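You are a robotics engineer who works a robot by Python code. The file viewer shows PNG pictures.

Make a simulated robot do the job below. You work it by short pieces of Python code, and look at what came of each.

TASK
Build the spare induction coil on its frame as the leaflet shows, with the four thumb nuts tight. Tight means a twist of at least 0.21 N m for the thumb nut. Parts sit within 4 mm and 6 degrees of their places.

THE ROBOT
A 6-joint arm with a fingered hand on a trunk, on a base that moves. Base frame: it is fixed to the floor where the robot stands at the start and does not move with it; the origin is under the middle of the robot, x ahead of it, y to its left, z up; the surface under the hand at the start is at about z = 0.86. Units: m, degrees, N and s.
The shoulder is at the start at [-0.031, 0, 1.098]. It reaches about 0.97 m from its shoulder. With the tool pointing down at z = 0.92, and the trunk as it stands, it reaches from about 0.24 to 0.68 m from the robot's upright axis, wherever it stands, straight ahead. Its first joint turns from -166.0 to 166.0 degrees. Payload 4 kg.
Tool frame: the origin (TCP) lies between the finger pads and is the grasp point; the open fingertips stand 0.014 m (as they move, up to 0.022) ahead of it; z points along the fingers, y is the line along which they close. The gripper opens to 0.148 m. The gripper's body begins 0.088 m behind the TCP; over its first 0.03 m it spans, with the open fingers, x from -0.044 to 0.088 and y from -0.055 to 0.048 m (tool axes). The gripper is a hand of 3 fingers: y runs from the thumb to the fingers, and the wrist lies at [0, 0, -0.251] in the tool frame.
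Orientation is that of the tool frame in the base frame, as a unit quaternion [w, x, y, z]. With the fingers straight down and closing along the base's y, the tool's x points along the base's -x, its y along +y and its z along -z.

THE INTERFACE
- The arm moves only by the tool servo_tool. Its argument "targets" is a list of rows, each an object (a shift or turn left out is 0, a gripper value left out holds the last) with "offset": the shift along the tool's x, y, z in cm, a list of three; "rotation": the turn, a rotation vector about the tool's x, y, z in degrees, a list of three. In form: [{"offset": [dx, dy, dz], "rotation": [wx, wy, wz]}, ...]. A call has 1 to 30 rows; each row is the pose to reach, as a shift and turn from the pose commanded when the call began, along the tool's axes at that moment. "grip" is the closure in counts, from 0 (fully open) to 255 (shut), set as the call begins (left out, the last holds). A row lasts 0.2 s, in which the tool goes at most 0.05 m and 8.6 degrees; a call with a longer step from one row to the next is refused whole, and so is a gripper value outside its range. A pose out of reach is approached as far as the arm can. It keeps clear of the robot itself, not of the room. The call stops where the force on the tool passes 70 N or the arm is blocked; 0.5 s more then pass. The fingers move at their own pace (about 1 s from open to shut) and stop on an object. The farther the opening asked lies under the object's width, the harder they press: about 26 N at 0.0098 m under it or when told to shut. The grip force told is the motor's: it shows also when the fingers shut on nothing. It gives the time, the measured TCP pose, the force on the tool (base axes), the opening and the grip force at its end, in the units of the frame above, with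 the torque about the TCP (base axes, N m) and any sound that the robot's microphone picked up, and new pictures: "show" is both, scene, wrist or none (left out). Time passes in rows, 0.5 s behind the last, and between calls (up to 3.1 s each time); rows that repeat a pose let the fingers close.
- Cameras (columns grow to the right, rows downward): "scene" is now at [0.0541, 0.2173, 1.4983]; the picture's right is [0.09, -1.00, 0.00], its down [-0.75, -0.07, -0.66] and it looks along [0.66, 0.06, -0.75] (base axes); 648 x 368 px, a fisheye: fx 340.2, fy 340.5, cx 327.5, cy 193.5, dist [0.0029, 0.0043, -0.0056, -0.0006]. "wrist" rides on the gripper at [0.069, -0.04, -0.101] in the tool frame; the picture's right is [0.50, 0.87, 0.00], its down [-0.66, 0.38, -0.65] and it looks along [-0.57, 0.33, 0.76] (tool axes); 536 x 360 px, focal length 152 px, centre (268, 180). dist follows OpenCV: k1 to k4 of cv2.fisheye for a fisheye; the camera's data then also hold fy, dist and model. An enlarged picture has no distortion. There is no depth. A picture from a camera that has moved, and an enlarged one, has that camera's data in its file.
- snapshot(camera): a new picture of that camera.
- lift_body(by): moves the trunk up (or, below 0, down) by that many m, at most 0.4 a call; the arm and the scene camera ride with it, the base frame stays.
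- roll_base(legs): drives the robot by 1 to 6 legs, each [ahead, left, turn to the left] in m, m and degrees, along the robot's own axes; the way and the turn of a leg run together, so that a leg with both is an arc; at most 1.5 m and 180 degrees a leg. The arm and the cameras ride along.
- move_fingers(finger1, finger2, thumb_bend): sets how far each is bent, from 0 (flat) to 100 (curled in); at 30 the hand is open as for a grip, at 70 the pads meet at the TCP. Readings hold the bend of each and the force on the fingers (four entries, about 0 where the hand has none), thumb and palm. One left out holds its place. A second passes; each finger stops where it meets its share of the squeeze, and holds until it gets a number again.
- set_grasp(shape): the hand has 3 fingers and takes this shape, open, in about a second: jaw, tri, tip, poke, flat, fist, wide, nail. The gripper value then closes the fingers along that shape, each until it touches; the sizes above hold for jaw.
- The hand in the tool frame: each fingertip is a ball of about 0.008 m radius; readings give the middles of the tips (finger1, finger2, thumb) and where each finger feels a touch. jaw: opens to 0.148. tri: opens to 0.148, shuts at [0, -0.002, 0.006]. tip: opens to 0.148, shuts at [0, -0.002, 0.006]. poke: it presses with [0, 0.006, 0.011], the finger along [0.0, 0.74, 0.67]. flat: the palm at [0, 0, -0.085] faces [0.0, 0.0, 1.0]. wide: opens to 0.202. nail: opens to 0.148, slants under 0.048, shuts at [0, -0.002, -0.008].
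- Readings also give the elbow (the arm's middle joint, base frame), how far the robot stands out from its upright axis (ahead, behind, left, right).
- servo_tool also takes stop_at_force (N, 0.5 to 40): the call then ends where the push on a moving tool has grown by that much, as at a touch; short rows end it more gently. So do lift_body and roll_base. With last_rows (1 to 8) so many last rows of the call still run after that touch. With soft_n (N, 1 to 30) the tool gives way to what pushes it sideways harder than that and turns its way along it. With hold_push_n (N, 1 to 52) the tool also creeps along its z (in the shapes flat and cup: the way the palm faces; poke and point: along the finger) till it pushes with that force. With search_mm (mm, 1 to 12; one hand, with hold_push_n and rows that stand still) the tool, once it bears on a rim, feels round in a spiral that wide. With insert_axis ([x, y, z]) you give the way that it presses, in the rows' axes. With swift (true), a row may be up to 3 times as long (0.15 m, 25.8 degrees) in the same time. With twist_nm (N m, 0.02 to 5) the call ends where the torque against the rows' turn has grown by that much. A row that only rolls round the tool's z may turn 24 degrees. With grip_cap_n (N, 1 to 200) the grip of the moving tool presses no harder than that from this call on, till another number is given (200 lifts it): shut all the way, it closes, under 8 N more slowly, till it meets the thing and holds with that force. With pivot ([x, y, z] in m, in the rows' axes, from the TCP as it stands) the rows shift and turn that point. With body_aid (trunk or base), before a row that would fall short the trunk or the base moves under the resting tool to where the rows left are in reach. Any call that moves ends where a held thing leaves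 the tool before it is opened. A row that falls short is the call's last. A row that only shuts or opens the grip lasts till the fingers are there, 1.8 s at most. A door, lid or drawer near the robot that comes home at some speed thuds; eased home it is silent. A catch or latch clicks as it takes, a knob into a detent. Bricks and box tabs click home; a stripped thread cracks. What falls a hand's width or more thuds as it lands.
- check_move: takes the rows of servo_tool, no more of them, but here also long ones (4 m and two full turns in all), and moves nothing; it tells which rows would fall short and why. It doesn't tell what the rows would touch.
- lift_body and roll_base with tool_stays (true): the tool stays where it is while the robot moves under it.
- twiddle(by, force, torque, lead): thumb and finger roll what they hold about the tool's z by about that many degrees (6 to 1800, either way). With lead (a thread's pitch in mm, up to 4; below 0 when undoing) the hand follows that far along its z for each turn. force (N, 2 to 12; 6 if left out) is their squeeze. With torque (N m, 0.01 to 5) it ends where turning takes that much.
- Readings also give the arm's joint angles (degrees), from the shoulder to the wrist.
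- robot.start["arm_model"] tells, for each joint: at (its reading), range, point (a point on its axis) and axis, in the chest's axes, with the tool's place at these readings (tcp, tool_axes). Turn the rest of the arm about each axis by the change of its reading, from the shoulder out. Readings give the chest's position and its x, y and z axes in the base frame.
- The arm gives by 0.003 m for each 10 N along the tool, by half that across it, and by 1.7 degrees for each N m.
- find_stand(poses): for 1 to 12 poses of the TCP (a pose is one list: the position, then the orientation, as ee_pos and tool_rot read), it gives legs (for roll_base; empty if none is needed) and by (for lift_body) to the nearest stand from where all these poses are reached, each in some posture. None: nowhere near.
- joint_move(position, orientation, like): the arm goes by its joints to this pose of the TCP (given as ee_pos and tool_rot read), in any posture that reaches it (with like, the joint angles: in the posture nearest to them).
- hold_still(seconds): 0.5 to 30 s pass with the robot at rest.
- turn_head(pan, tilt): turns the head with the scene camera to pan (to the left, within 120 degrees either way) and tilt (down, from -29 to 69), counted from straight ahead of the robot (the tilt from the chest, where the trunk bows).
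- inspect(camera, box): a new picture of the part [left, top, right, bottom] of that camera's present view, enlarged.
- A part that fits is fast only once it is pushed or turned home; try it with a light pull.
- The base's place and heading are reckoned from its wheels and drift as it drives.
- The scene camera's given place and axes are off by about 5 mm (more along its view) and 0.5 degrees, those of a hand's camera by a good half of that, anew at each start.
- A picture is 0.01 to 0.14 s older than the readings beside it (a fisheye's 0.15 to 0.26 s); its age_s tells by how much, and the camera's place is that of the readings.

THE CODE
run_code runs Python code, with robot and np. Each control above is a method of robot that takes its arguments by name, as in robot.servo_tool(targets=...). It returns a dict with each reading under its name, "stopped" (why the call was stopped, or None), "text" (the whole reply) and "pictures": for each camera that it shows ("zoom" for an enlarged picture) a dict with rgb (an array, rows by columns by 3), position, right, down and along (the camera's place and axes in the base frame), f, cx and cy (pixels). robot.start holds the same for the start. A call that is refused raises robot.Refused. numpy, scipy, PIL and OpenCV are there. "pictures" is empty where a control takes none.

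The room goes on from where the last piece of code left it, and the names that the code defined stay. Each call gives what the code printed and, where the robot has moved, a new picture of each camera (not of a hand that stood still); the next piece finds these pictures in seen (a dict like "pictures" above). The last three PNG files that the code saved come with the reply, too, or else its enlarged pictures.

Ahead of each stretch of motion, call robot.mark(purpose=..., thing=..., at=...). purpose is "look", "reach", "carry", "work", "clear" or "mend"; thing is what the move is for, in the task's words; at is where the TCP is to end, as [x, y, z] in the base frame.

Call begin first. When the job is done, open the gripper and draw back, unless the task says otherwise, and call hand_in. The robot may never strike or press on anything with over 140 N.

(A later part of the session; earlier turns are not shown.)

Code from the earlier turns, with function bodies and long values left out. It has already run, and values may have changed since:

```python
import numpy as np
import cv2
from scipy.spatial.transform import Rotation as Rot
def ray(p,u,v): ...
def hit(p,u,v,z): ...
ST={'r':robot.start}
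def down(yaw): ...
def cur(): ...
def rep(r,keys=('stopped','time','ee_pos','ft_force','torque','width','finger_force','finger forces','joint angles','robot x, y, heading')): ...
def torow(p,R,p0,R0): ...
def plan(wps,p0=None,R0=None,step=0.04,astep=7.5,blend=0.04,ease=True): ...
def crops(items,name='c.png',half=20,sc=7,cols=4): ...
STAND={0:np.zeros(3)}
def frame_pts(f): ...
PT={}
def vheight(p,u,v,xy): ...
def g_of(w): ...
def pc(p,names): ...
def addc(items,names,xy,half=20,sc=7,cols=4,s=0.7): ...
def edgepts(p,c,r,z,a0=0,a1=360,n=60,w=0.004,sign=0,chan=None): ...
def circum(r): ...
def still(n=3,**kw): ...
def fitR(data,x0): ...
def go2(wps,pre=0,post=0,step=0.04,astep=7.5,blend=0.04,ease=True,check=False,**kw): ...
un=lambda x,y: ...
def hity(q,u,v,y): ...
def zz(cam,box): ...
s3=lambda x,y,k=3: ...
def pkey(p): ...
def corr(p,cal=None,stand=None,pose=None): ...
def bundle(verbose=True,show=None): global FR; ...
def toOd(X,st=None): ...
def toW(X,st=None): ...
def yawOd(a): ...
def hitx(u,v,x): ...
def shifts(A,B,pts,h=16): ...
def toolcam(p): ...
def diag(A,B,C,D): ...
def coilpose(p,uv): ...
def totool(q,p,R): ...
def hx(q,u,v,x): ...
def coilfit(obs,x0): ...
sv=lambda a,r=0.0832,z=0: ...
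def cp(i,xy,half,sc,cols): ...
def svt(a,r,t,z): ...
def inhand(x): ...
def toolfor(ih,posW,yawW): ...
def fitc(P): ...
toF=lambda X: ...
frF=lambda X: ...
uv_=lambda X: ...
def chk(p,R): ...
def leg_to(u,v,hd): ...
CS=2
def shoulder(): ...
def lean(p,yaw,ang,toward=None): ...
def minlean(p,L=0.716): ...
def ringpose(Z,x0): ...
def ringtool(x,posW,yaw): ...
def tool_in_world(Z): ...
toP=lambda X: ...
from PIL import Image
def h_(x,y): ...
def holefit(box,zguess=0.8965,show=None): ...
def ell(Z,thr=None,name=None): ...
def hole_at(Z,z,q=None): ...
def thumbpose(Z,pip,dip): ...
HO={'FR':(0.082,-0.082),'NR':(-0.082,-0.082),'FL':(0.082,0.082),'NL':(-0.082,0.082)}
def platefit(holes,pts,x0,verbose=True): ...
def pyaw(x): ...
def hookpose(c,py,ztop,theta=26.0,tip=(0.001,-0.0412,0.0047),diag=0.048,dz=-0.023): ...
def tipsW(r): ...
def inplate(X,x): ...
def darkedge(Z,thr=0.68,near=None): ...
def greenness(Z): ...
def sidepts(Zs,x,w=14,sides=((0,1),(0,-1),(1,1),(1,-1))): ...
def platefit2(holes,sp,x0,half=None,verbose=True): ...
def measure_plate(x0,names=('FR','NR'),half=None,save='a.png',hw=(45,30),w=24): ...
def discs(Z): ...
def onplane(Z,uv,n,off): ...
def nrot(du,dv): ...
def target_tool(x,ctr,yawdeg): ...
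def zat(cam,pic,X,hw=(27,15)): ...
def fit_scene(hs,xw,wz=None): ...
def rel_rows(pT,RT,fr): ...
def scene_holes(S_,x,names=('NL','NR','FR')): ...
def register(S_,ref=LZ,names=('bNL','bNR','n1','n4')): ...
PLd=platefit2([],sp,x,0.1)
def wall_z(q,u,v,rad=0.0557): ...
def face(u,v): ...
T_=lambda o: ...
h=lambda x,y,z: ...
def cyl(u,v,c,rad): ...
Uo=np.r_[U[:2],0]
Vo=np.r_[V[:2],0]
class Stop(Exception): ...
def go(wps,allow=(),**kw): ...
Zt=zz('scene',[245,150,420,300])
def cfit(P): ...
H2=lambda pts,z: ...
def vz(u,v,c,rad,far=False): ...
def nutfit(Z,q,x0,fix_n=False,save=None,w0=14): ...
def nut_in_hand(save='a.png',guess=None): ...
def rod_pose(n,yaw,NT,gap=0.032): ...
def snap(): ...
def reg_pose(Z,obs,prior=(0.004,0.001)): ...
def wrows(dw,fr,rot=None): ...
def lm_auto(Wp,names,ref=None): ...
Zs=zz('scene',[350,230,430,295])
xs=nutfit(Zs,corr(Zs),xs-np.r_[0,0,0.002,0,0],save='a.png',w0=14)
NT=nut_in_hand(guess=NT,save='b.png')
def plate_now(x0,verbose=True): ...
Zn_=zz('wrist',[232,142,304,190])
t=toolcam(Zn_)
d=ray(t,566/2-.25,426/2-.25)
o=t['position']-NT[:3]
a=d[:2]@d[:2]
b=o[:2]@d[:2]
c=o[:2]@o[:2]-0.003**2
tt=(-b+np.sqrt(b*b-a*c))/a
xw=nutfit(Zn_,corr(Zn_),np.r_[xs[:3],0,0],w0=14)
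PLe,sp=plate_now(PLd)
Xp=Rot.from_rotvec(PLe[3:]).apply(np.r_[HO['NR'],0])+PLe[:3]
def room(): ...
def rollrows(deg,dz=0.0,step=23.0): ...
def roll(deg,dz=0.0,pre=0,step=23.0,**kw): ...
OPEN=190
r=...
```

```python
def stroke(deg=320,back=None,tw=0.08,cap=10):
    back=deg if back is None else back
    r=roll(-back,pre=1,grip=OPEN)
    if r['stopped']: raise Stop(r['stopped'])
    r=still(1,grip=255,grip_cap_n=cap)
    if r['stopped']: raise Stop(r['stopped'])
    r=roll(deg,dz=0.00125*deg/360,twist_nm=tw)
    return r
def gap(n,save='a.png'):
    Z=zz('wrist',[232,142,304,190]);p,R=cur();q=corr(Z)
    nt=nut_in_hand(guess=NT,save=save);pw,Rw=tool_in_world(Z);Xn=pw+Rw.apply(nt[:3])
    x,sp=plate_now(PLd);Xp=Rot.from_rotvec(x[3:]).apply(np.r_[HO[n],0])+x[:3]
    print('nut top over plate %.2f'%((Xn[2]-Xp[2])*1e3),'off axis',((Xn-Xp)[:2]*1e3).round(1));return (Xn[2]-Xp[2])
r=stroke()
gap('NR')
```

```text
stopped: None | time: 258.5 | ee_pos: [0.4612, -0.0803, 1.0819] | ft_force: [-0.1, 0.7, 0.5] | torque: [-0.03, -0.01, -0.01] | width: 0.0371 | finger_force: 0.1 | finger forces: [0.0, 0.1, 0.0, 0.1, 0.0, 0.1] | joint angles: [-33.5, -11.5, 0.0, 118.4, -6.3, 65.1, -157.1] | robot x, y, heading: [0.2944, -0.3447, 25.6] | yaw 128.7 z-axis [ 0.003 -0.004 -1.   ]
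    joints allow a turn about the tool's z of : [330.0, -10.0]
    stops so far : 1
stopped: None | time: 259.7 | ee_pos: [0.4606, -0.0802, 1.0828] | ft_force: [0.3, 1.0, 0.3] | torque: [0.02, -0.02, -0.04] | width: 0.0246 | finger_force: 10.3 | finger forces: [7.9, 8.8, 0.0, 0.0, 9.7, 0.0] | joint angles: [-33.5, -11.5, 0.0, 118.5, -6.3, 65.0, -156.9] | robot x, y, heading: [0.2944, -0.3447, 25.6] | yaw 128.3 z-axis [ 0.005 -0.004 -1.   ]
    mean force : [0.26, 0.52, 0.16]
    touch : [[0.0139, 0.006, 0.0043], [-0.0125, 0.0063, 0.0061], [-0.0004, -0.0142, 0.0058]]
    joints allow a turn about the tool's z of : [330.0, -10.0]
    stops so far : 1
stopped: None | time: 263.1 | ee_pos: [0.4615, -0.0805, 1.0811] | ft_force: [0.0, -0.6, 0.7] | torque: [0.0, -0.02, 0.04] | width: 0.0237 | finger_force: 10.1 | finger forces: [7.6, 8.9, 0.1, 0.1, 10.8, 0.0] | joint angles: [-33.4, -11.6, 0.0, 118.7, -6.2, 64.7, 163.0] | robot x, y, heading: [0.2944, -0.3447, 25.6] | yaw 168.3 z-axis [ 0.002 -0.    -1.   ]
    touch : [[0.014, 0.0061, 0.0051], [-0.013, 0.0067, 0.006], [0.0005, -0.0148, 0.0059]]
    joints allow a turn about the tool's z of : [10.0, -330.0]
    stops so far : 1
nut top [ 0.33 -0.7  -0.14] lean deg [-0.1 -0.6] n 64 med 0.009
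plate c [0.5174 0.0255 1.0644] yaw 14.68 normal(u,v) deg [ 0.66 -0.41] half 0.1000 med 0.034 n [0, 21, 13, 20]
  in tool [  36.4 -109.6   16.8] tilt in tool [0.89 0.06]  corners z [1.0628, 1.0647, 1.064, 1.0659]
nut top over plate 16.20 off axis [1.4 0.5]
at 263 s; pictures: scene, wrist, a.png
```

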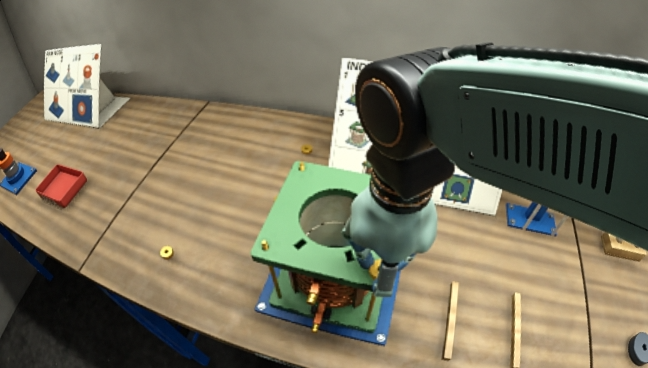

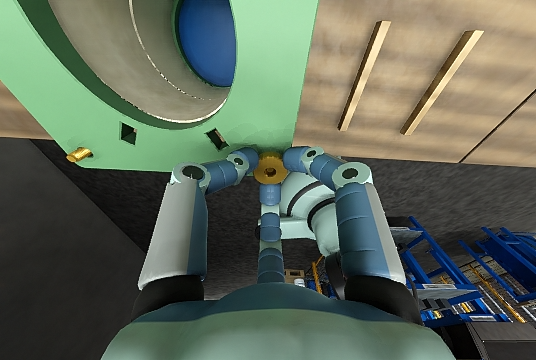

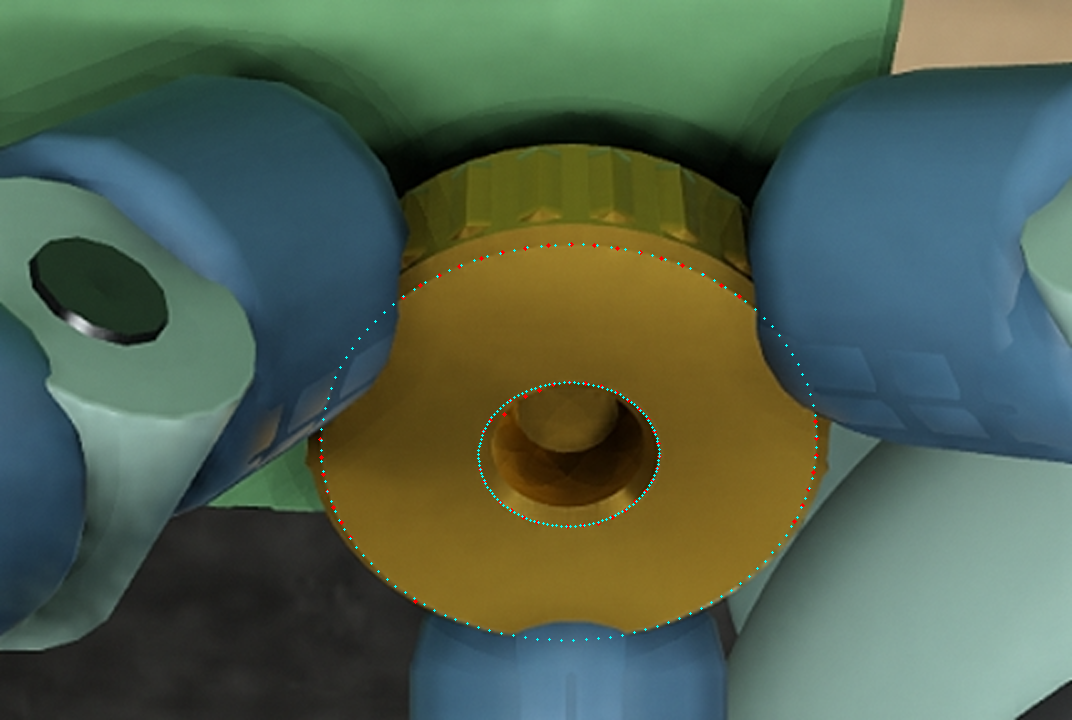

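```python
def rod_depth(Z,nt,uv):
    t=toolcam(Z);d=ray(t,uv[0]/2-.25,uv[1]/2-.25);o=t['position']-nt[:3];a=d[:2]@d[:2];b=o[:2]@d[:2];c=o[:2]@o[:2]-0.003**2;tt=(-b+np.sqrt(b*b-a*c))/a;return (o+d*tt)[2]*1e3
NT=nut_in_hand(guess=NT,save=None);print(rod_depth(zz('wrist',[232,142,304,190]),NT,(567,452)))
Zp0=zz('scene',[245,150,420,300])
r=roll(-300,pre=1,grip=OPEN)
if r['stopped']: raise Stop(r['stopped'])
r=still(1,grip=255,grip_cap_n=12)
r=roll(260,dz=0.0006,step=14,twist_nm=0.08)
Zp1=zz('scene',[245,150,420,300]);print(shifts(Zp0,Zp1,[(35,425),(200,100),(82,390),(215,112)],h=20))
NT=nut_in_hand(guess=NT,save='a.png')
```

```text
nut top [ 0.32 -0.69 -0.11] lean deg [-0.1 -0.6] n 62 med 0.009
4.23246846510085
stopped: None | time: 267.1 | ee_pos: [0.4616, -0.081, 1.0802] | ft_force: [0.4, -0.1, 0.0] | torque: [-0.01, 0.02, 0.0] | width: 0.0377 | finger_force: 0.1 | finger forces: [0.0, 0.0, 0.0, 0.1, 0.1, 0.0] | joint angles: [-33.4, -11.4, 0.0, 118.5, -6.3, 65.0, -137.2] | robot x, y, heading: [0.2944, -0.3447, 25.6] | yaw 108.6 z-axis [ 0.002 -0.004 -1.   ]
    joints allow a turn about the tool's z of : [310.0, -30.0]
    stops so far : 1
stopped: None | time: 268.2 | ee_pos: [0.4619, -0.0795, 1.0821] | ft_force: [1.1, 1.0, 0.2] | torque: [-0.03, -0.01, 0.0] | width: 0.0219 | finger_force: 8.2 | finger forces: [6.8, 7.0, 0.1, 0.0, 8.0, 0.2] | joint angles: [-33.4, -11.4, 0.0, 118.4, -6.3, 65.0, -136.9] | robot x, y, heading: [0.2945, -0.3447, 25.6] | yaw 108.2 z-axis [ 0.005 -0.004 -1.   ]
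    mean force : [0.39, 0.73, 0.67]
    touch : [[0.013, 0.0068, 0.0064], [-0.012, 0.0089, 0.0061], [0.0013, -0.0134, 0.0059]]
    joints allow a turn about the tool's z of : [310.0, -30.0]
    stops so far : 1
stopped: None | time: 272.7 | ee_pos: [0.4595, -0.0804, 1.0808] | ft_force: [-0.2, 2.5, 0.1] | torque: [0.06, 0.06, 0.04] | width: 0.0226 | finger_force: 11.7 | finger forces: [9.1, 7.9, 0.1, 0.0, 10.7, 0.1] | joint angles: [-33.6, -11.5, 0.0, 118.8, -6.3, 64.6, 123.5] | robot x, y, heading: [0.2944, -0.3447, 25.6] | yaw -151.9 z-axis [ 0.006 -0.    -1.   ]
    touch : [[0.0134, 0.0063, 0.0053], [-0.0118, 0.0081, 0.0065], [0.001, -0.0144, 0.0066]]
    joints allow a turn about the tool's z of : [50.0, -290.0]
    stops so far : 1
[(2, -1, 0.99), (0, -1, 0.93), (1, 0, 0.96), (0, -2, 0.91)]
nut top [0.79 0.24 0.24] lean deg [ 0.2 -0.4] n 67 med 0.01
at 273 s; pictures: scene, wrist, a.png
```

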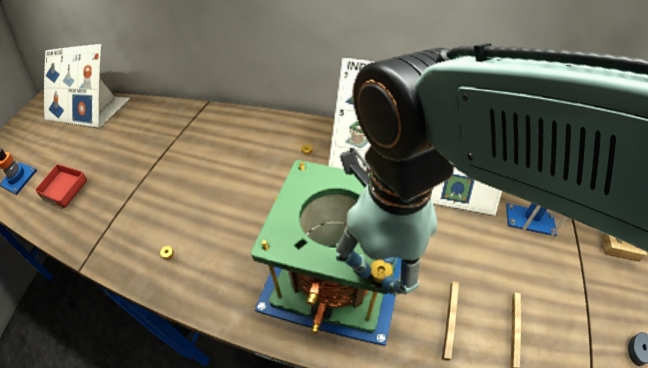

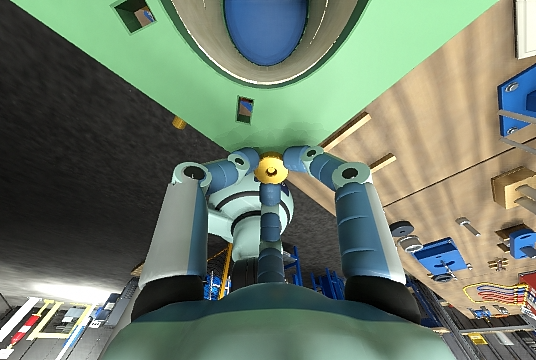

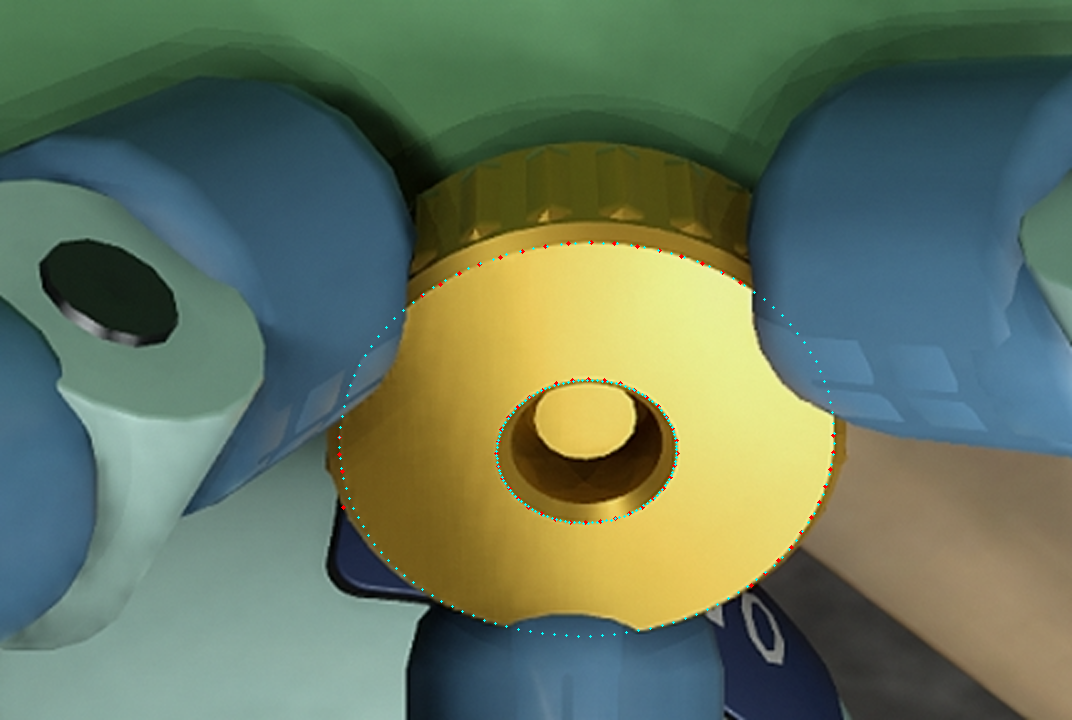

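```python
print(rod_depth(zz('wrist',[232,142,304,190]),NT,(586,460)))
def crop(Z,u,v,h,sc=6): return cv2.resize(cv2.getRectSubPix(np.array(Z['rgb']),(2*h,2*h),(float(u),float(v))),None,fx=sc,fy=sc,interpolation=cv2.INTER_CUBIC)
Image.fromarray(np.vstack([np.hstack([crop(Z,212,110,30) for Z in (Zt,Zp0,Zp1)]),np.hstack([crop(Z,70,400,30) for Z in (Zt,Zp0,Zp1)])])).save('a.png')
print(shifts(Zt,Zp1,[(35,425),(200,100),(82,390),(215,112),(62,618),(232,50)],h=14),shifts(Zt,Zp0,[(35,425),(200,100),(82,390),(215,112),(62,618),(232,50)],h=14))
```

```text
3.1759363752019434
[(3, -1, 0.99), (1, -1, 0.89), (2, -1, 0.96), (1, -2, 0.93), (1, -1, 0.95), (1, 0, 0.99)] [(1, 0, 0.99), (1, 0, 0.96), (1, 0, 0.96), (1, 0, 0.97), (0, 0, 0.93), (0, 0, 0.99)]
at 273 s; pictures: a.png
```

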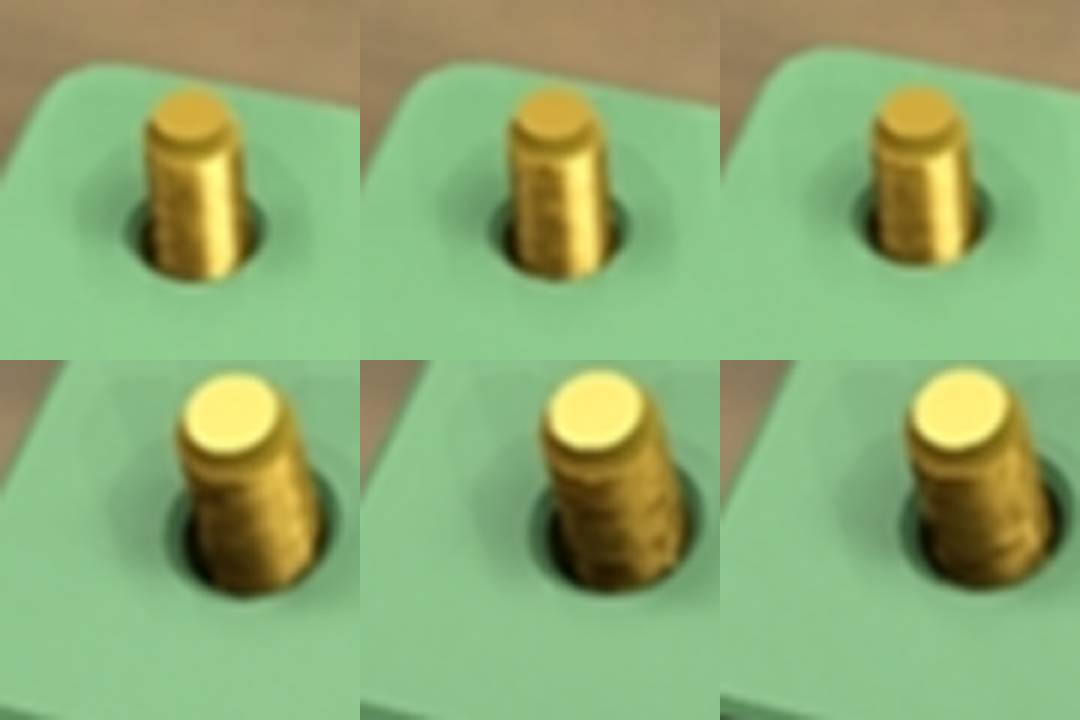

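```python
r=roll(-125,dz=-0.0003,step=18)
Zp2=zz('scene',[245,150,420,300])
Image.fromarray(np.vstack([np.hstack([crop(Z,212,110,30) for Z in (Zt,Zp1,Zp2)]),np.hstack([crop(Z,70,400,30) for Z in (Zt,Zp1,Zp2)])])).save('a.png')
NT=nut_in_hand(guess=NT,save='b.png')
```

```text
stopped: None | time: 275.0 | ee_pos: [0.461, -0.0812, 1.0798] | ft_force: [1.1, -2.5, 0.7] | torque: [0.0, 0.01, -0.02] | width: 0.0231 | finger_force: 11.1 | finger forces: [11.5, 11.6, 0.0, 0.0, 12.2, 0.0] | joint angles: [-33.5, -11.6, 0.0, 118.8, -6.4, 64.6, -2.1] | robot x, y, heading: [0.2945, -0.3447, 25.6] | yaw -26.4 z-axis [ 0.006 -0.001 -1.   ]
    touch : [[0.0135, 0.0072, 0.0052], [-0.0118, 0.0083, 0.0064], [0.0012, -0.0137, 0.0061]]
    joints allow a turn about the tool's z of : [170.0, -170.0]
    stops so far : 1
nut top [ 0.48  0.39 -0.02] lean deg [0.1 0.2] n 67 med 0.012
at 275 s; pictures: scene, wrist, a.png, b.png
```

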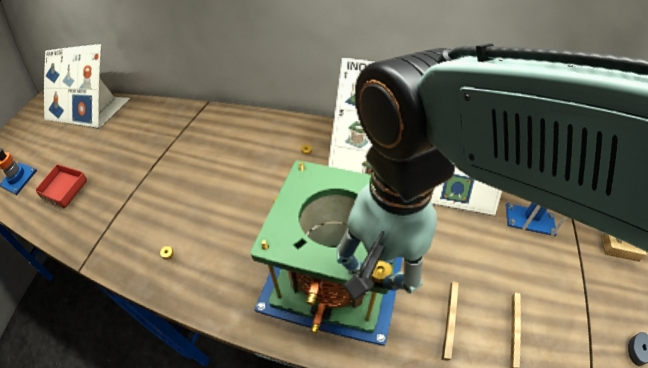

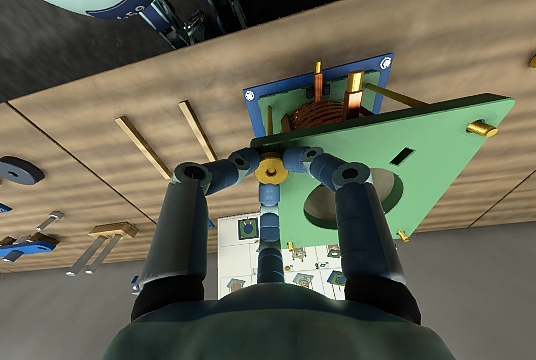

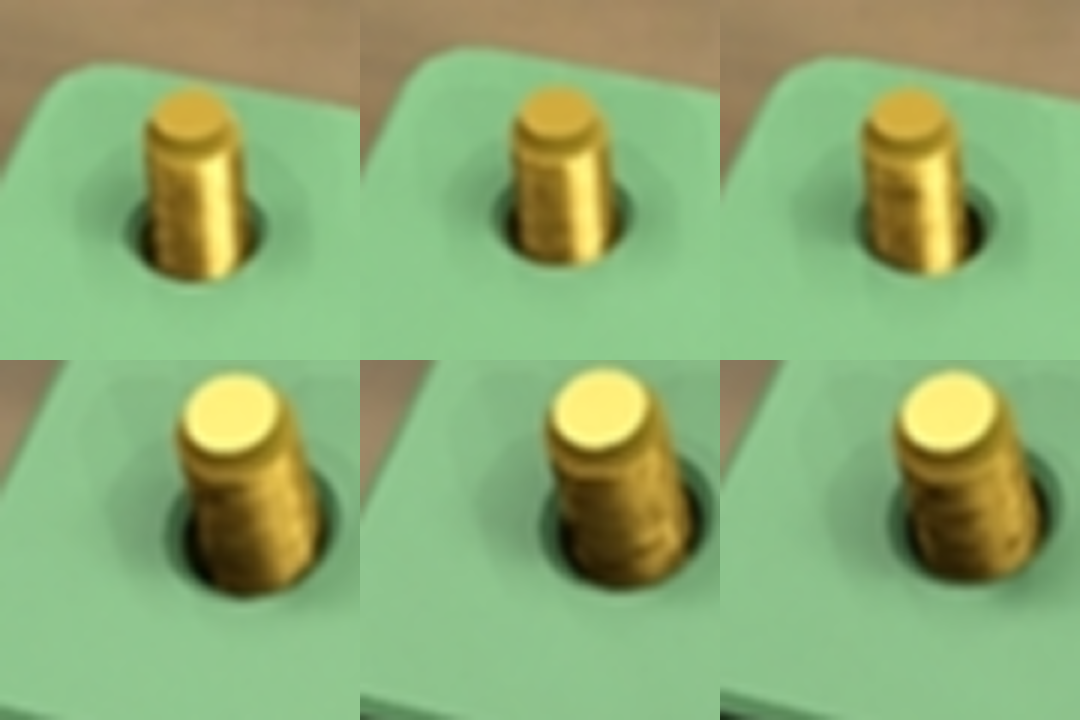

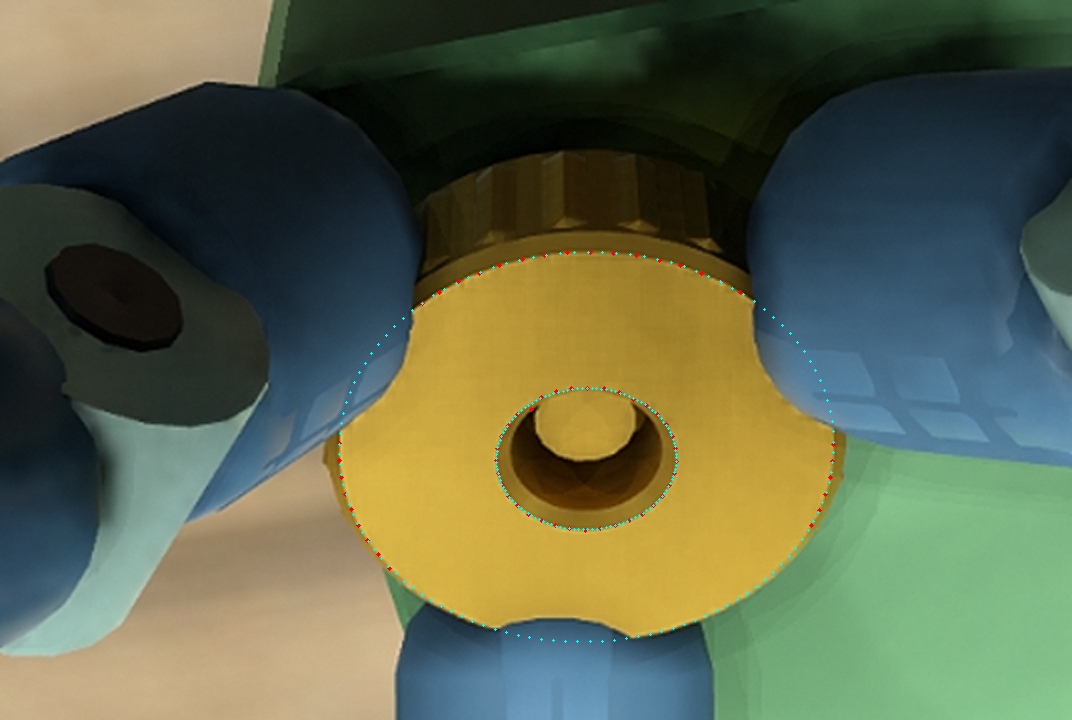

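```python
print(rod_depth(zz('wrist',[232,142,304,190]),NT,(586,462)))
PLf,sp=plate_now(PLd)
Sq,Wq=snap()
o,its=lm_auto(Wq,['tNL','tFL','tFR'])
Zb1=zat('wrist',Wq,PT['bNR'],(36,24));Zb2=zat('wrist',Wq,PT['bNL'],(36,24))
its+=pc(Zb1,['bNR'])+pc(Zb2,['bNL']);crops(its,'c.png',half=50,sc=3,cols=5)
Image.fromarray(zz('wrist',[240,40,530,255])['rgb']).resize((1072,720),Image.LANCZOS).save('a.png')
```

```text
3.6763092134315665
plate c [0.4962 0.0384 1.0614] yaw 6.04 normal(u,v) deg [-5.99  5.57] half 0.1000 med 0.055 n [18, 1, 41, 21]
  in tool [ 17.1 118.4  18.4] tilt in tool [7.85 0.22]  corners z [1.0776, 1.058, 1.0649, 1.0452]
tNL -6.5 -1.5 113; tFL 3.0 -3.5 32; tFR 5.0 -0.5 -11;
at 275 s; pictures: c.png, a.png
```

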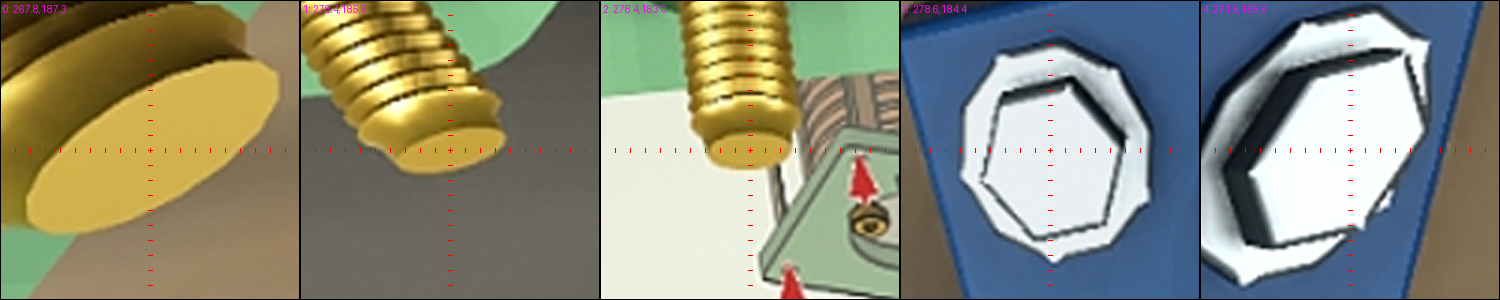

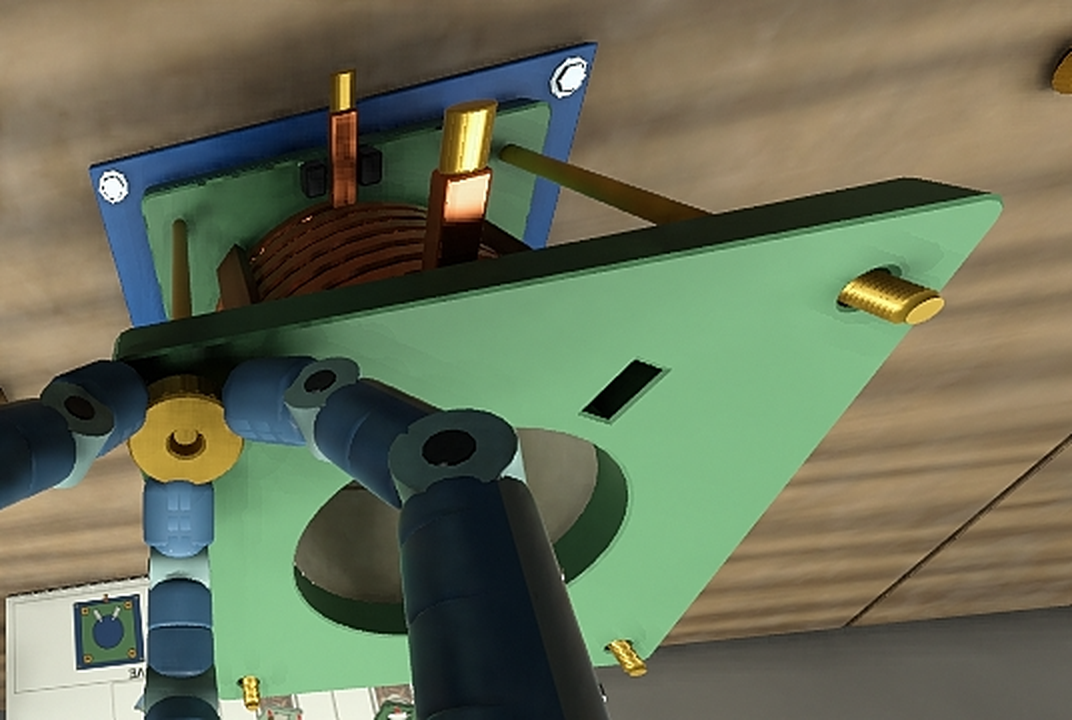

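```python
p,R=cur()
robot.mark(purpose='clear',thing='thumb nut',at=[float(p[0]),float(p[1]),1.135])
r=go([(p+[0,0,0.055],R)],pre=1,step=0.025,grip=178)
leg=leg_to(0.188,0.10,0);print(leg)
N1=toOd(PT['n1'])
robot.mark(purpose='reach',thing='thumb nut',at=[float(N1[0]),float(N1[1]),0.879])
r=rep(robot.roll_base(legs=[leg]))
CS+=1;STAND[CS]=STAND[CS-1].copy()
print(uv_(toW(np.r_[r['robot x, y, heading'][:2],0])),uv_(toW(r['ee_pos'])))
```

```text
stopped: None | time: 277.0 | ee_pos: [0.4617, -0.0802, 1.1358] | ft_force: [0.0, 0.8, -0.5] | torque: [-0.01, -0.01, 0.01] | width: 0.0438 | finger_force: 0.1 | finger forces: [0.0, 0.0, 0.0, 0.1, 0.1, 0.0] | joint angles: [-34.5, -13.7, 0.0, 111.5, -6.1, 74.0, -2.0] | robot x, y, heading: [0.2944, -0.3447, 25.6] | yaw -26.5 z-axis [ 0.006  0.001 -1.   ]
    joints allow a turn about the tool's z of : [170.0, -170.0]
    stops so far : 1
target [0.1566 0.1421] 15.46629291868913
[0.041789203798839984, 0.5048239983529276, -10.133707081310872]
stopped: None | time: 282.0 | ee_pos: [0.368, 0.3749, 1.1364] | ft_force: [-0.5, 0.0, -0.4] | torque: [0.04, 0.0, 0.01] | width: 0.0438 | finger_force: 0.1 | finger forces: [0.1, 0.1, 0.0, 0.0, 0.0, 0.0] | joint angles: [-34.5, -13.6, 0.0, 111.5, -6.1, 74.0, -2.0] | robot x, y, heading: [0.1516, 0.1419, 15.2] | yaw -37.1 z-axis [ 0.006 -0.002 -1.   ]
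    stops so far : 1
[0.1831 0.1012 0.    ] [0.4536 0.2684 1.1364]
at 282 s; pictures: scene, wrist
```

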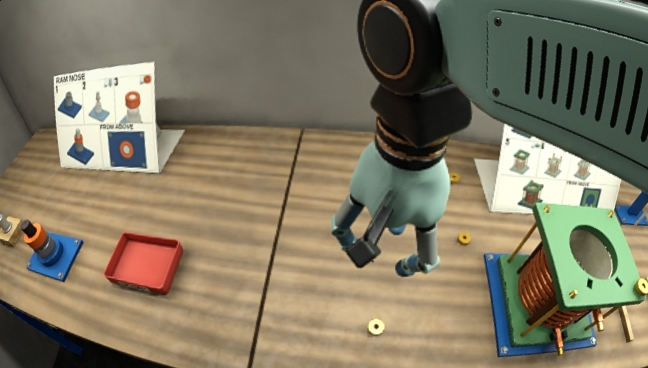

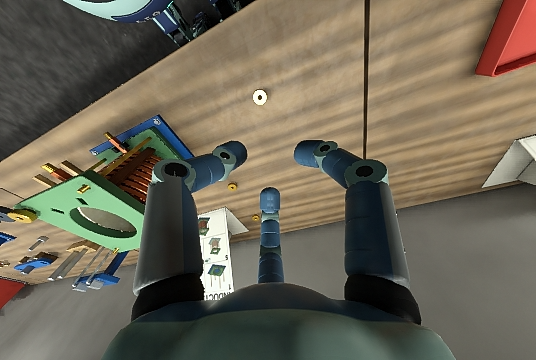

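```python
robot.mark(purpose='look',thing='frame',at=[0.368,0.3749,1.1364])
r=rep(robot.turn_head(pan=-22,tilt=50))
robot.mark(purpose='reach',thing='thumb nut',at=[float(N1[0]),float(N1[1]),0.879])
Sr,Wr=snap()
nm_s=['bNL','bFL','tNL','tFL','tFR','n1','n2','n3'];nm_w=['n1','n2','bNL','tNL']
its=[pc(zat('scene',Sr,PT[n],(54,31)),[n])[0] for n in nm_s]+[pc(zat('wrist',Wr,PT[n],(45,30)),[n])[0] for n in nm_w]
crops(its,'c.png',half=60,sc=3,cols=4)
```

```text
stopped: None | time: 283.3 | ee_pos: [0.3679, 0.3754, 1.1363] | ft_force: [-0.3, -0.8, 0.1] | torque: [-0.01, -0.02, 0.01] | width: 0.0438 | finger_force: 0.1 | finger forces: [0.0, 0.0, 0.1, 0.1, 0.1, 0.1] | joint angles: [-34.5, -13.6, 0.0, 111.5, -6.1, 74.0, -2.0] | robot x, y, heading: [0.1516, 0.1421, 15.2] | yaw -37.1 z-axis [ 0.006 -0.002 -1.   ]
    stops so far : 1
at 283 s; pictures: scene, wrist, c.png
```

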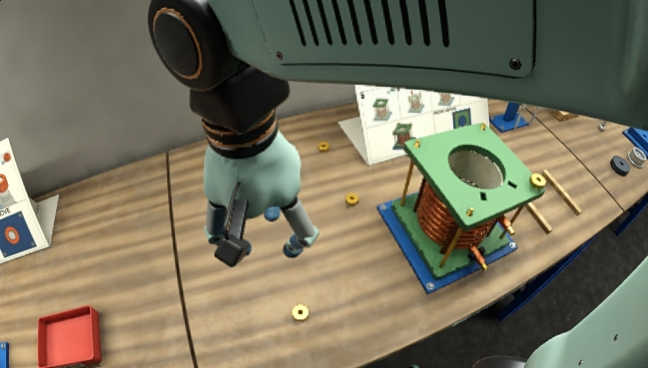

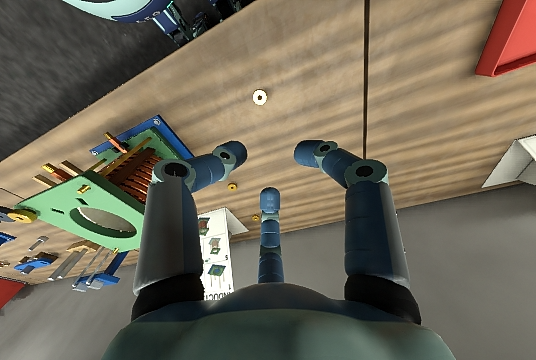

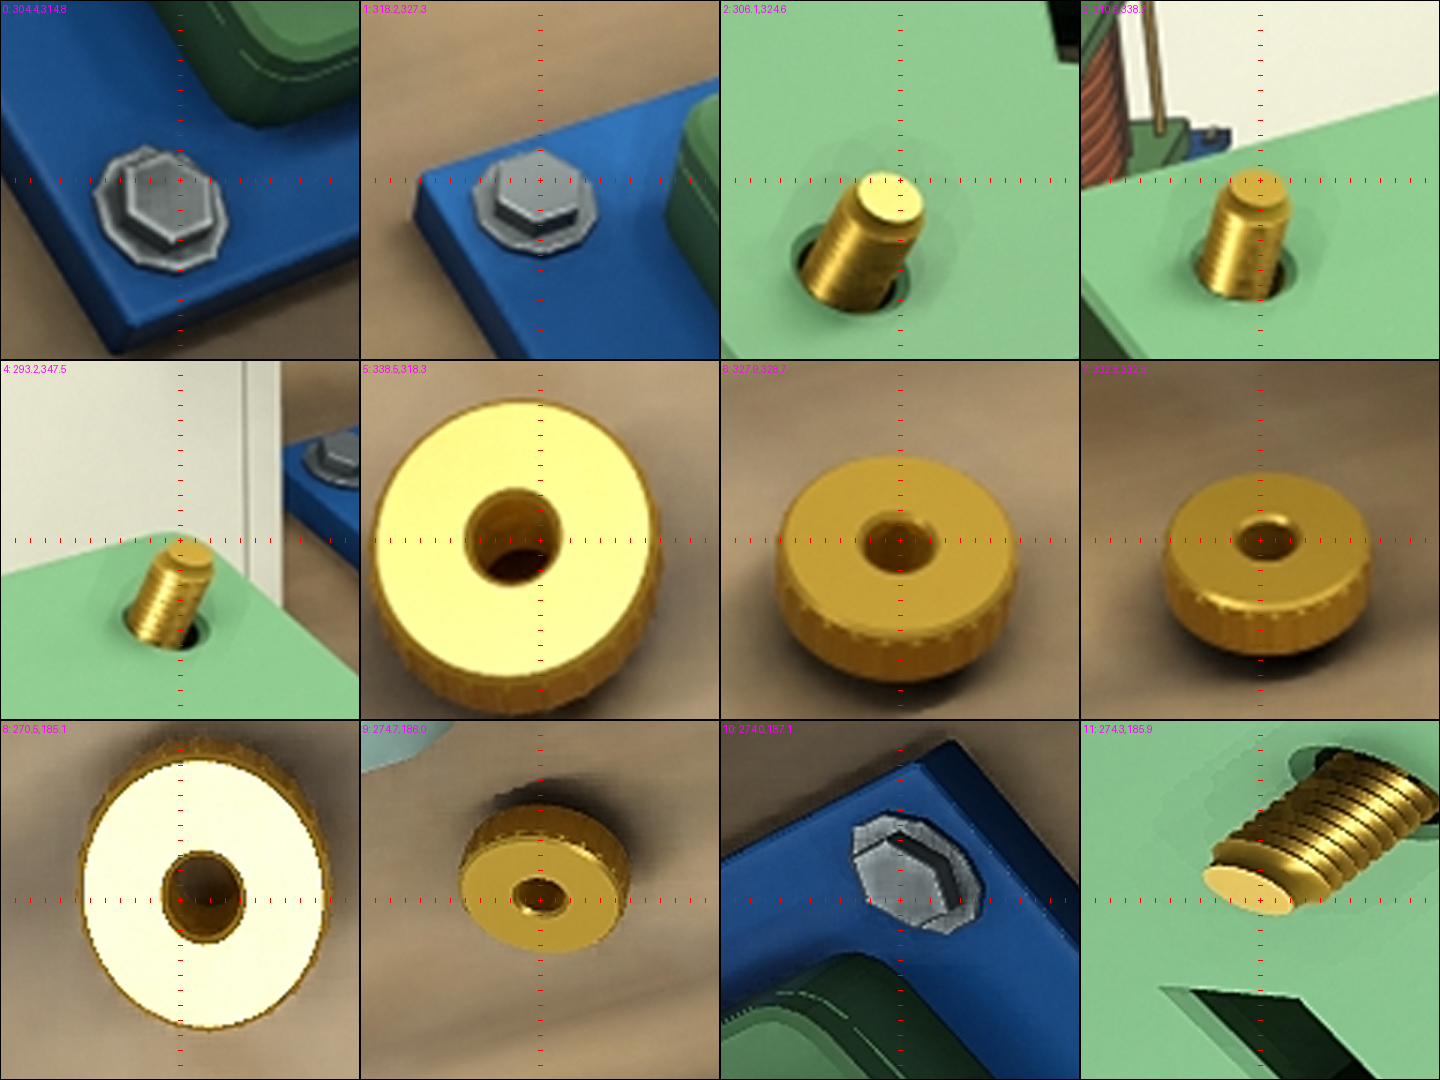

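```python
addc(its,nm_s+nm_w,[(169,198),(537,186),(890,196),(1259,187),(187,554),(513,537),(898,543),(1268,538),(203,896),(541,895),(903,885),(1249,890)],half=60,sc=3,cols=4)
bundle(show=['n1','n2','n3'])
LZ3={n:it[0] for n,it in zip(nm_s,its)}
def over_nut(n,yaw,z=0.925):
    N=toOd(PT[n]);R=down(yawOd(yaw));P=N-R.apply([0.0008,-0.001,0]);P[2]=z;return P,R
A,RA=over_nut('n1',-37);print(A)
r=go2([(A,RA),(np.r_[A[:2],0.8795],RA)],check=True)
```

```text
cal {'scene': (array([ 0.06, -0.5 , -0.12]), array([ 3.3,  3.9, -1.8])), 'wrist': (array([ 0.04,  0.14, -0.01]), array([-2. ,  0.5, -1.6]))}
frame [0.5173 0.0265 0.2735 0.1039 0.114  0.8776 0.082  0.0819 1.0766 0.8934] 15.67
stands {0: (array([0., 0.]), np.float64(0.0)), 1: (array([-0.0001, -0.0028]), np.float64(0.15)), 2: (array([-0.0019,  0.0042]), np.float64(0.2)), 3: (array([ 0.0009, -0.0013]), np.float64(0.65))}
n1 [0.3614 0.3595 0.8789] [0.0004 0.0004 0.0018]
n2 [0.6159 0.2304 0.8788] [0.0005 0.0004 0.0018]
n3 [0.7961 0.2782 0.879 ] [0.0007 0.0006 0.0018]
rms 0.49 [(25, 'tNL', array([-2.8,  1.2])), (81, 'n2', array([0.9, 2.7]))]
[0.3659 0.3571 0.925 ]
8 every row is in reach
fingertips at the last pose, as now bent (base frame): [[0.353, 0.387, 0.873], [0.396, 0.354, 0.873], [0.346, 0.333, 0.873]]
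at 283 s; pictures: scene, wrist
```

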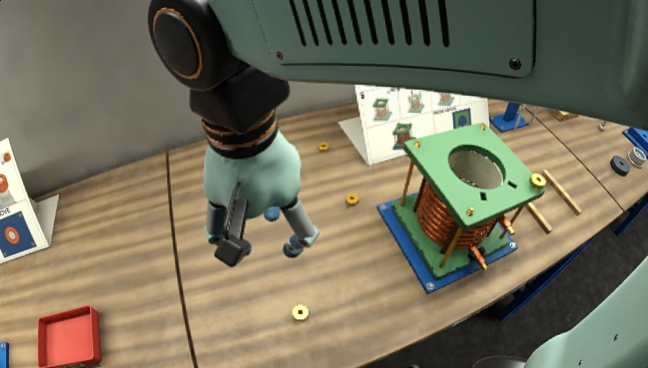

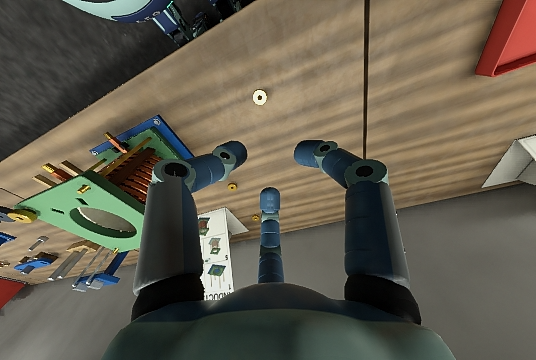

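```python
import re,ast
def endpos(row,Rend):
    r=robot.check_move(targets=[row]);t=r['text']
    tips=np.array(ast.literal_eval(re.search(r'\(base frame\): (\[\[.*?\]\])',t).group(1)))
    return (tips-Rend.apply(np.array(ST['r']['fingertips']))).mean(0),('every row' in t)
def go3(wps,pre=0,post=0,step=0.04,astep=7.5,blend=0.04,ease=True,allow=(),**kw):
    p0,R0=cur();pl=plan(wps,p0,R0,step,astep,blend,ease)
    e,ok=endpos(torow(*pl[-1],p0,R0),pl[-1][1]);err=pl[-1][0]-e
    if not ok or np.linalg.norm(err)>0.006: print('no trim',ok,err);err=np.zeros(3)
    pl=[(p+err*(i+1)/len(pl),R) for i,(p,R) in enumerate(pl)];pl=[(p0,R0)]*pre+pl+[pl[-1]]*post
    print('trim',(err*1e3).round(1),'rows',len(pl))
    while pl:
        n=30 if len(pl)<=30 else int(np.ceil(len(pl)/np.ceil(len(pl)/30)));ch,pl=pl[:n],pl[n:]
        out=rep(robot.servo_tool(targets=[torow(p,R,p0,R0) for p,R in ch],**kw));s=out['stopped']
        if s:
            if any(a in s for a in allow): return out
            raise Stop(s)
        p0,R0=ch[-1]
    return out
G=np.r_[A[:2],0.8797]
r=go3([(np.r_[A[:2],0.97],RA),(np.r_[A[:2],0.905],RA)],step=0.04,blend=0.02)
def nut_loose(n):
    Z=zz('wrist',[226,122,310,178]);q=corr(Z);x=nutfit(Z,q,np.r_[PT[n],0,0],fix_n=True,w0=25,save='a.png')
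    pw,Rw=tool_in_world(Z);d=Rw.inv().apply(x[:3]-pw);print('in tool',(d*1e3).round(1));return d
d=nut_loose('n1')
```

```text
trim [ 0.9 -0.8 -0. ] rows 7
stopped: None | time: 285.1 | ee_pos: [0.3672, 0.358, 0.9035] | ft_force: [0.3, -0.5, -0.1] | torque: [0.0, 0.02, -0.01] | width: 0.0438 | finger_force: 0.1 | finger forces: [0.0, 0.0, 0.1, 0.0, 0.1, 0.1] | joint angles: [-28.2, 3.8, 0.0, 135.5, -8.5, 32.3, -2.2] | robot x, y, heading: [0.1516, 0.1421, 15.2] | yaw -37.6 z-axis [-0.002  0.001 -1.   ]
    joints allow a turn about the tool's z of : [170.0, -170.0]
    stops so far : 1
nut top [362.36 360.35 877.72] lean deg [0. 0.] n 108 med 0.014
in tool [ 0.4 -2.8 25.2]
at 285 s; pictures: scene, wrist, a.png
```

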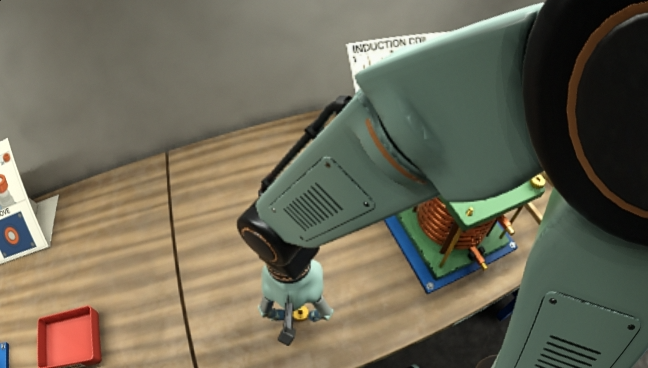

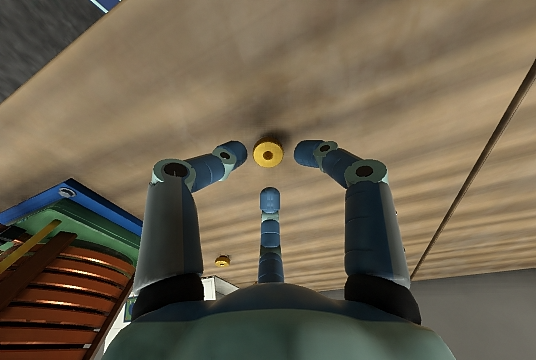

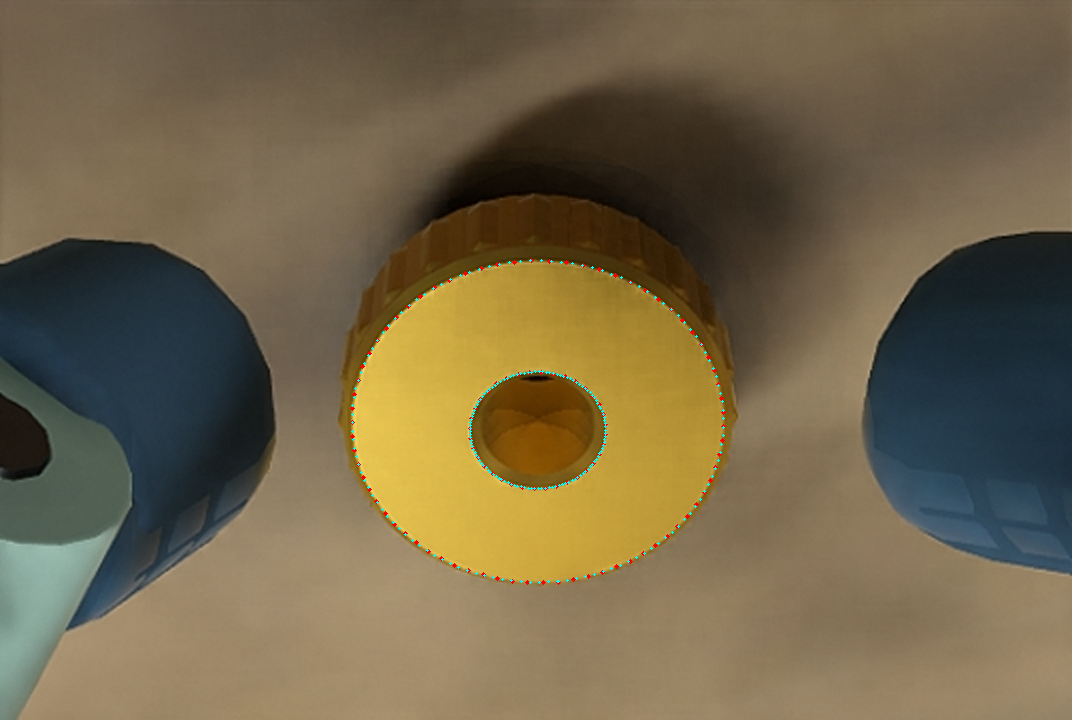

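```python
def take_nut(d):
    mv=(d-np.array([0.0006,-0.0007,0.001]))*100
    r=rep(robot.servo_tool(targets=[{'offset':[float(mv[0]*a),float(mv[1]*a),float(mv[2]*b)]} for a,b in [(0.7,0.45),(1,0.85),(1,1)]]))
    if r['stopped']: raise Stop(r['stopped'])
    r=still(1,grip=255,grip_cap_n=10)
    if r['stopped'] or not 0.019<r['width']<0.03: raise Stop('grip')
    return nut_in_hand(guess=np.r_[0.0006,-0.0007,0.001,0,0],save=None)
NT=take_nut(d)
pL,RL=rod_pose('FL',66,NT)
p,R=cur()
robot.mark(purpose='carry',thing='thumb nut',at=[float(pL[0]),float(pL[1]),1.087])
def slerp(Ra,Rb,f): return Ra*Rot.from_rotvec(f*(Ra.inv()*Rb).as_rotvec())
w1=p+[0,0,0.04];w2=pL+0.13*Vo-0.06*Uo+[0,0,0.0];
wps=[(w1,slerp(R,RL,0.08)),(w2,slerp(R,RL,0.72)),(pL,RL)]
r=go3(wps,blend=0.05,post=1)
NT=nut_in_hand(guess=NT,save=None)
def see_rod(n,save='b.png'):
    S_,W_=snap();o,its=lm_auto(W_,['t'+n]);Z,u,v=its[0];q=corr(Z);X=hit(q,u,v,PT['t'+n][2]);pw,Rw=tool_in_world(Z)
    rod=Rw.inv().apply(X-pw);nb=NT[:3]+Rot.from_rotvec([NT[3],NT[4],0]).apply([0,0,0.016]);dw=Rw.apply(rod-nb)
    print('\nwrist: rod - nut bottom (world)',(dw*1e3).round(2),' seen - model',((X-PT['t'+n])*1e3).round(1))
    Xn=pw+Rw.apply(NT[:3]);Zs=zat('scene',S_,Xn,(40,32))
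    try:
        xs=nutfit(Zs,corr(Zs),np.r_[Xn,0,0],save='a.png',w0=14);print('head: rod - nut top',((PT['t'+n]-xs[:3])*1e3).round(2))
    except Exception as e: print('head fit failed',e)
    crops(its,save,half=60,sc=3,cols=1);return dw
dw=see_rod('FL')
```

```text
stopped: None | time: 286.2 | ee_pos: [0.3651, 0.3555, 0.8802] | ft_force: [-1.2, -0.4, -0.6] | torque: [0.03, 0.01, 0.01] | width: 0.0438 | finger_force: 0.1 | finger forces: [0.0, 0.0, 0.0, 0.0, 0.1, 0.0] | joint angles: [-27.6, 6.9, 0.0, 137.0, -9.6, 27.7, -1.4] | robot x, y, heading: [0.1516, 0.1421, 15.2] | yaw -37.6 z-axis [-0.001  0.003 -1.   ]
    joints allow a turn about the tool's z of : [170.0, -170.0]
    stops so far : 1
stopped: None | time: 287.6 | ee_pos: [0.3655, 0.3555, 0.8797] | ft_force: [-0.2, 0.0, -0.4] | torque: [0.0, -0.03, 0.0] | width: 0.024 | finger_force: 7.6 | finger forces: [6.7, 6.3, 0.1, 0.1, 6.7, 0.1] | joint angles: [-27.6, 7.0, 0.0, 137.0, -9.6, 27.6, -1.5] | robot x, y, heading: [0.1516, 0.1421, 15.2] | yaw -37.6 z-axis [-0.001  0.003 -1.   ]
    mean force : [-0.01, -0.13, 0.24]
    touch : [[0.0126, 0.0074, 0.0061], [-0.0134, 0.0068, 0.0055], [-0.0007, -0.0132, 0.0053]]
    joints allow a turn about the tool's z of : [170.0, -170.0]
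    stops so far : 1
nut top [0.09 0.11 0.9 ] lean deg [ 0.5 -1.1] n 81 med 0.012
trim [ 1.   0.5 -1.5] rows 16
stopped: None | time: 291.0 | ee_pos: [0.5743, 0.1221, 1.1269] | ft_force: [-0.3, 0.9, -0.5] | torque: [-0.01, 0.0, -0.02] | width: 0.0241 | finger_force: 10.0 | finger forces: [8.8, 9.2, 0.0, 0.0, 9.6, 0.0] | joint angles: [19.6, 2.2, 0.0, 93.5, 3.6, 74.9, -160.5] | robot x, y, heading: [0.1516, 0.1421, 15.2] | yaw 65.5 z-axis [ 0.003  0.002 -1.   ]
    touch : [[0.0133, 0.0083, 0.0063], [-0.0132, 0.0072, 0.0052], [-0.0015, -0.0135, 0.0064]]
    joints allow a turn about the tool's z of : [330.0, -10.0]
    stops so far : 1
nut top [-0.51 -0.03  0.76] lean deg [-0.1 -0.6] n 53 med 0.017
tFL 3.5 12.0 94; 
wrist: rod - nut bottom (world) [ -0.01   0.76 -33.41]  seen - model [-0.7  1.9  0. ]
nut top [ 571.28  130.89 1125.52] lean deg [0.1 0.4] n 48 med 0.033
head: rod - nut top [  2.82  -3.38 -48.89]
at 291 s; pictures: scene, wrist, a.png, b.png
```

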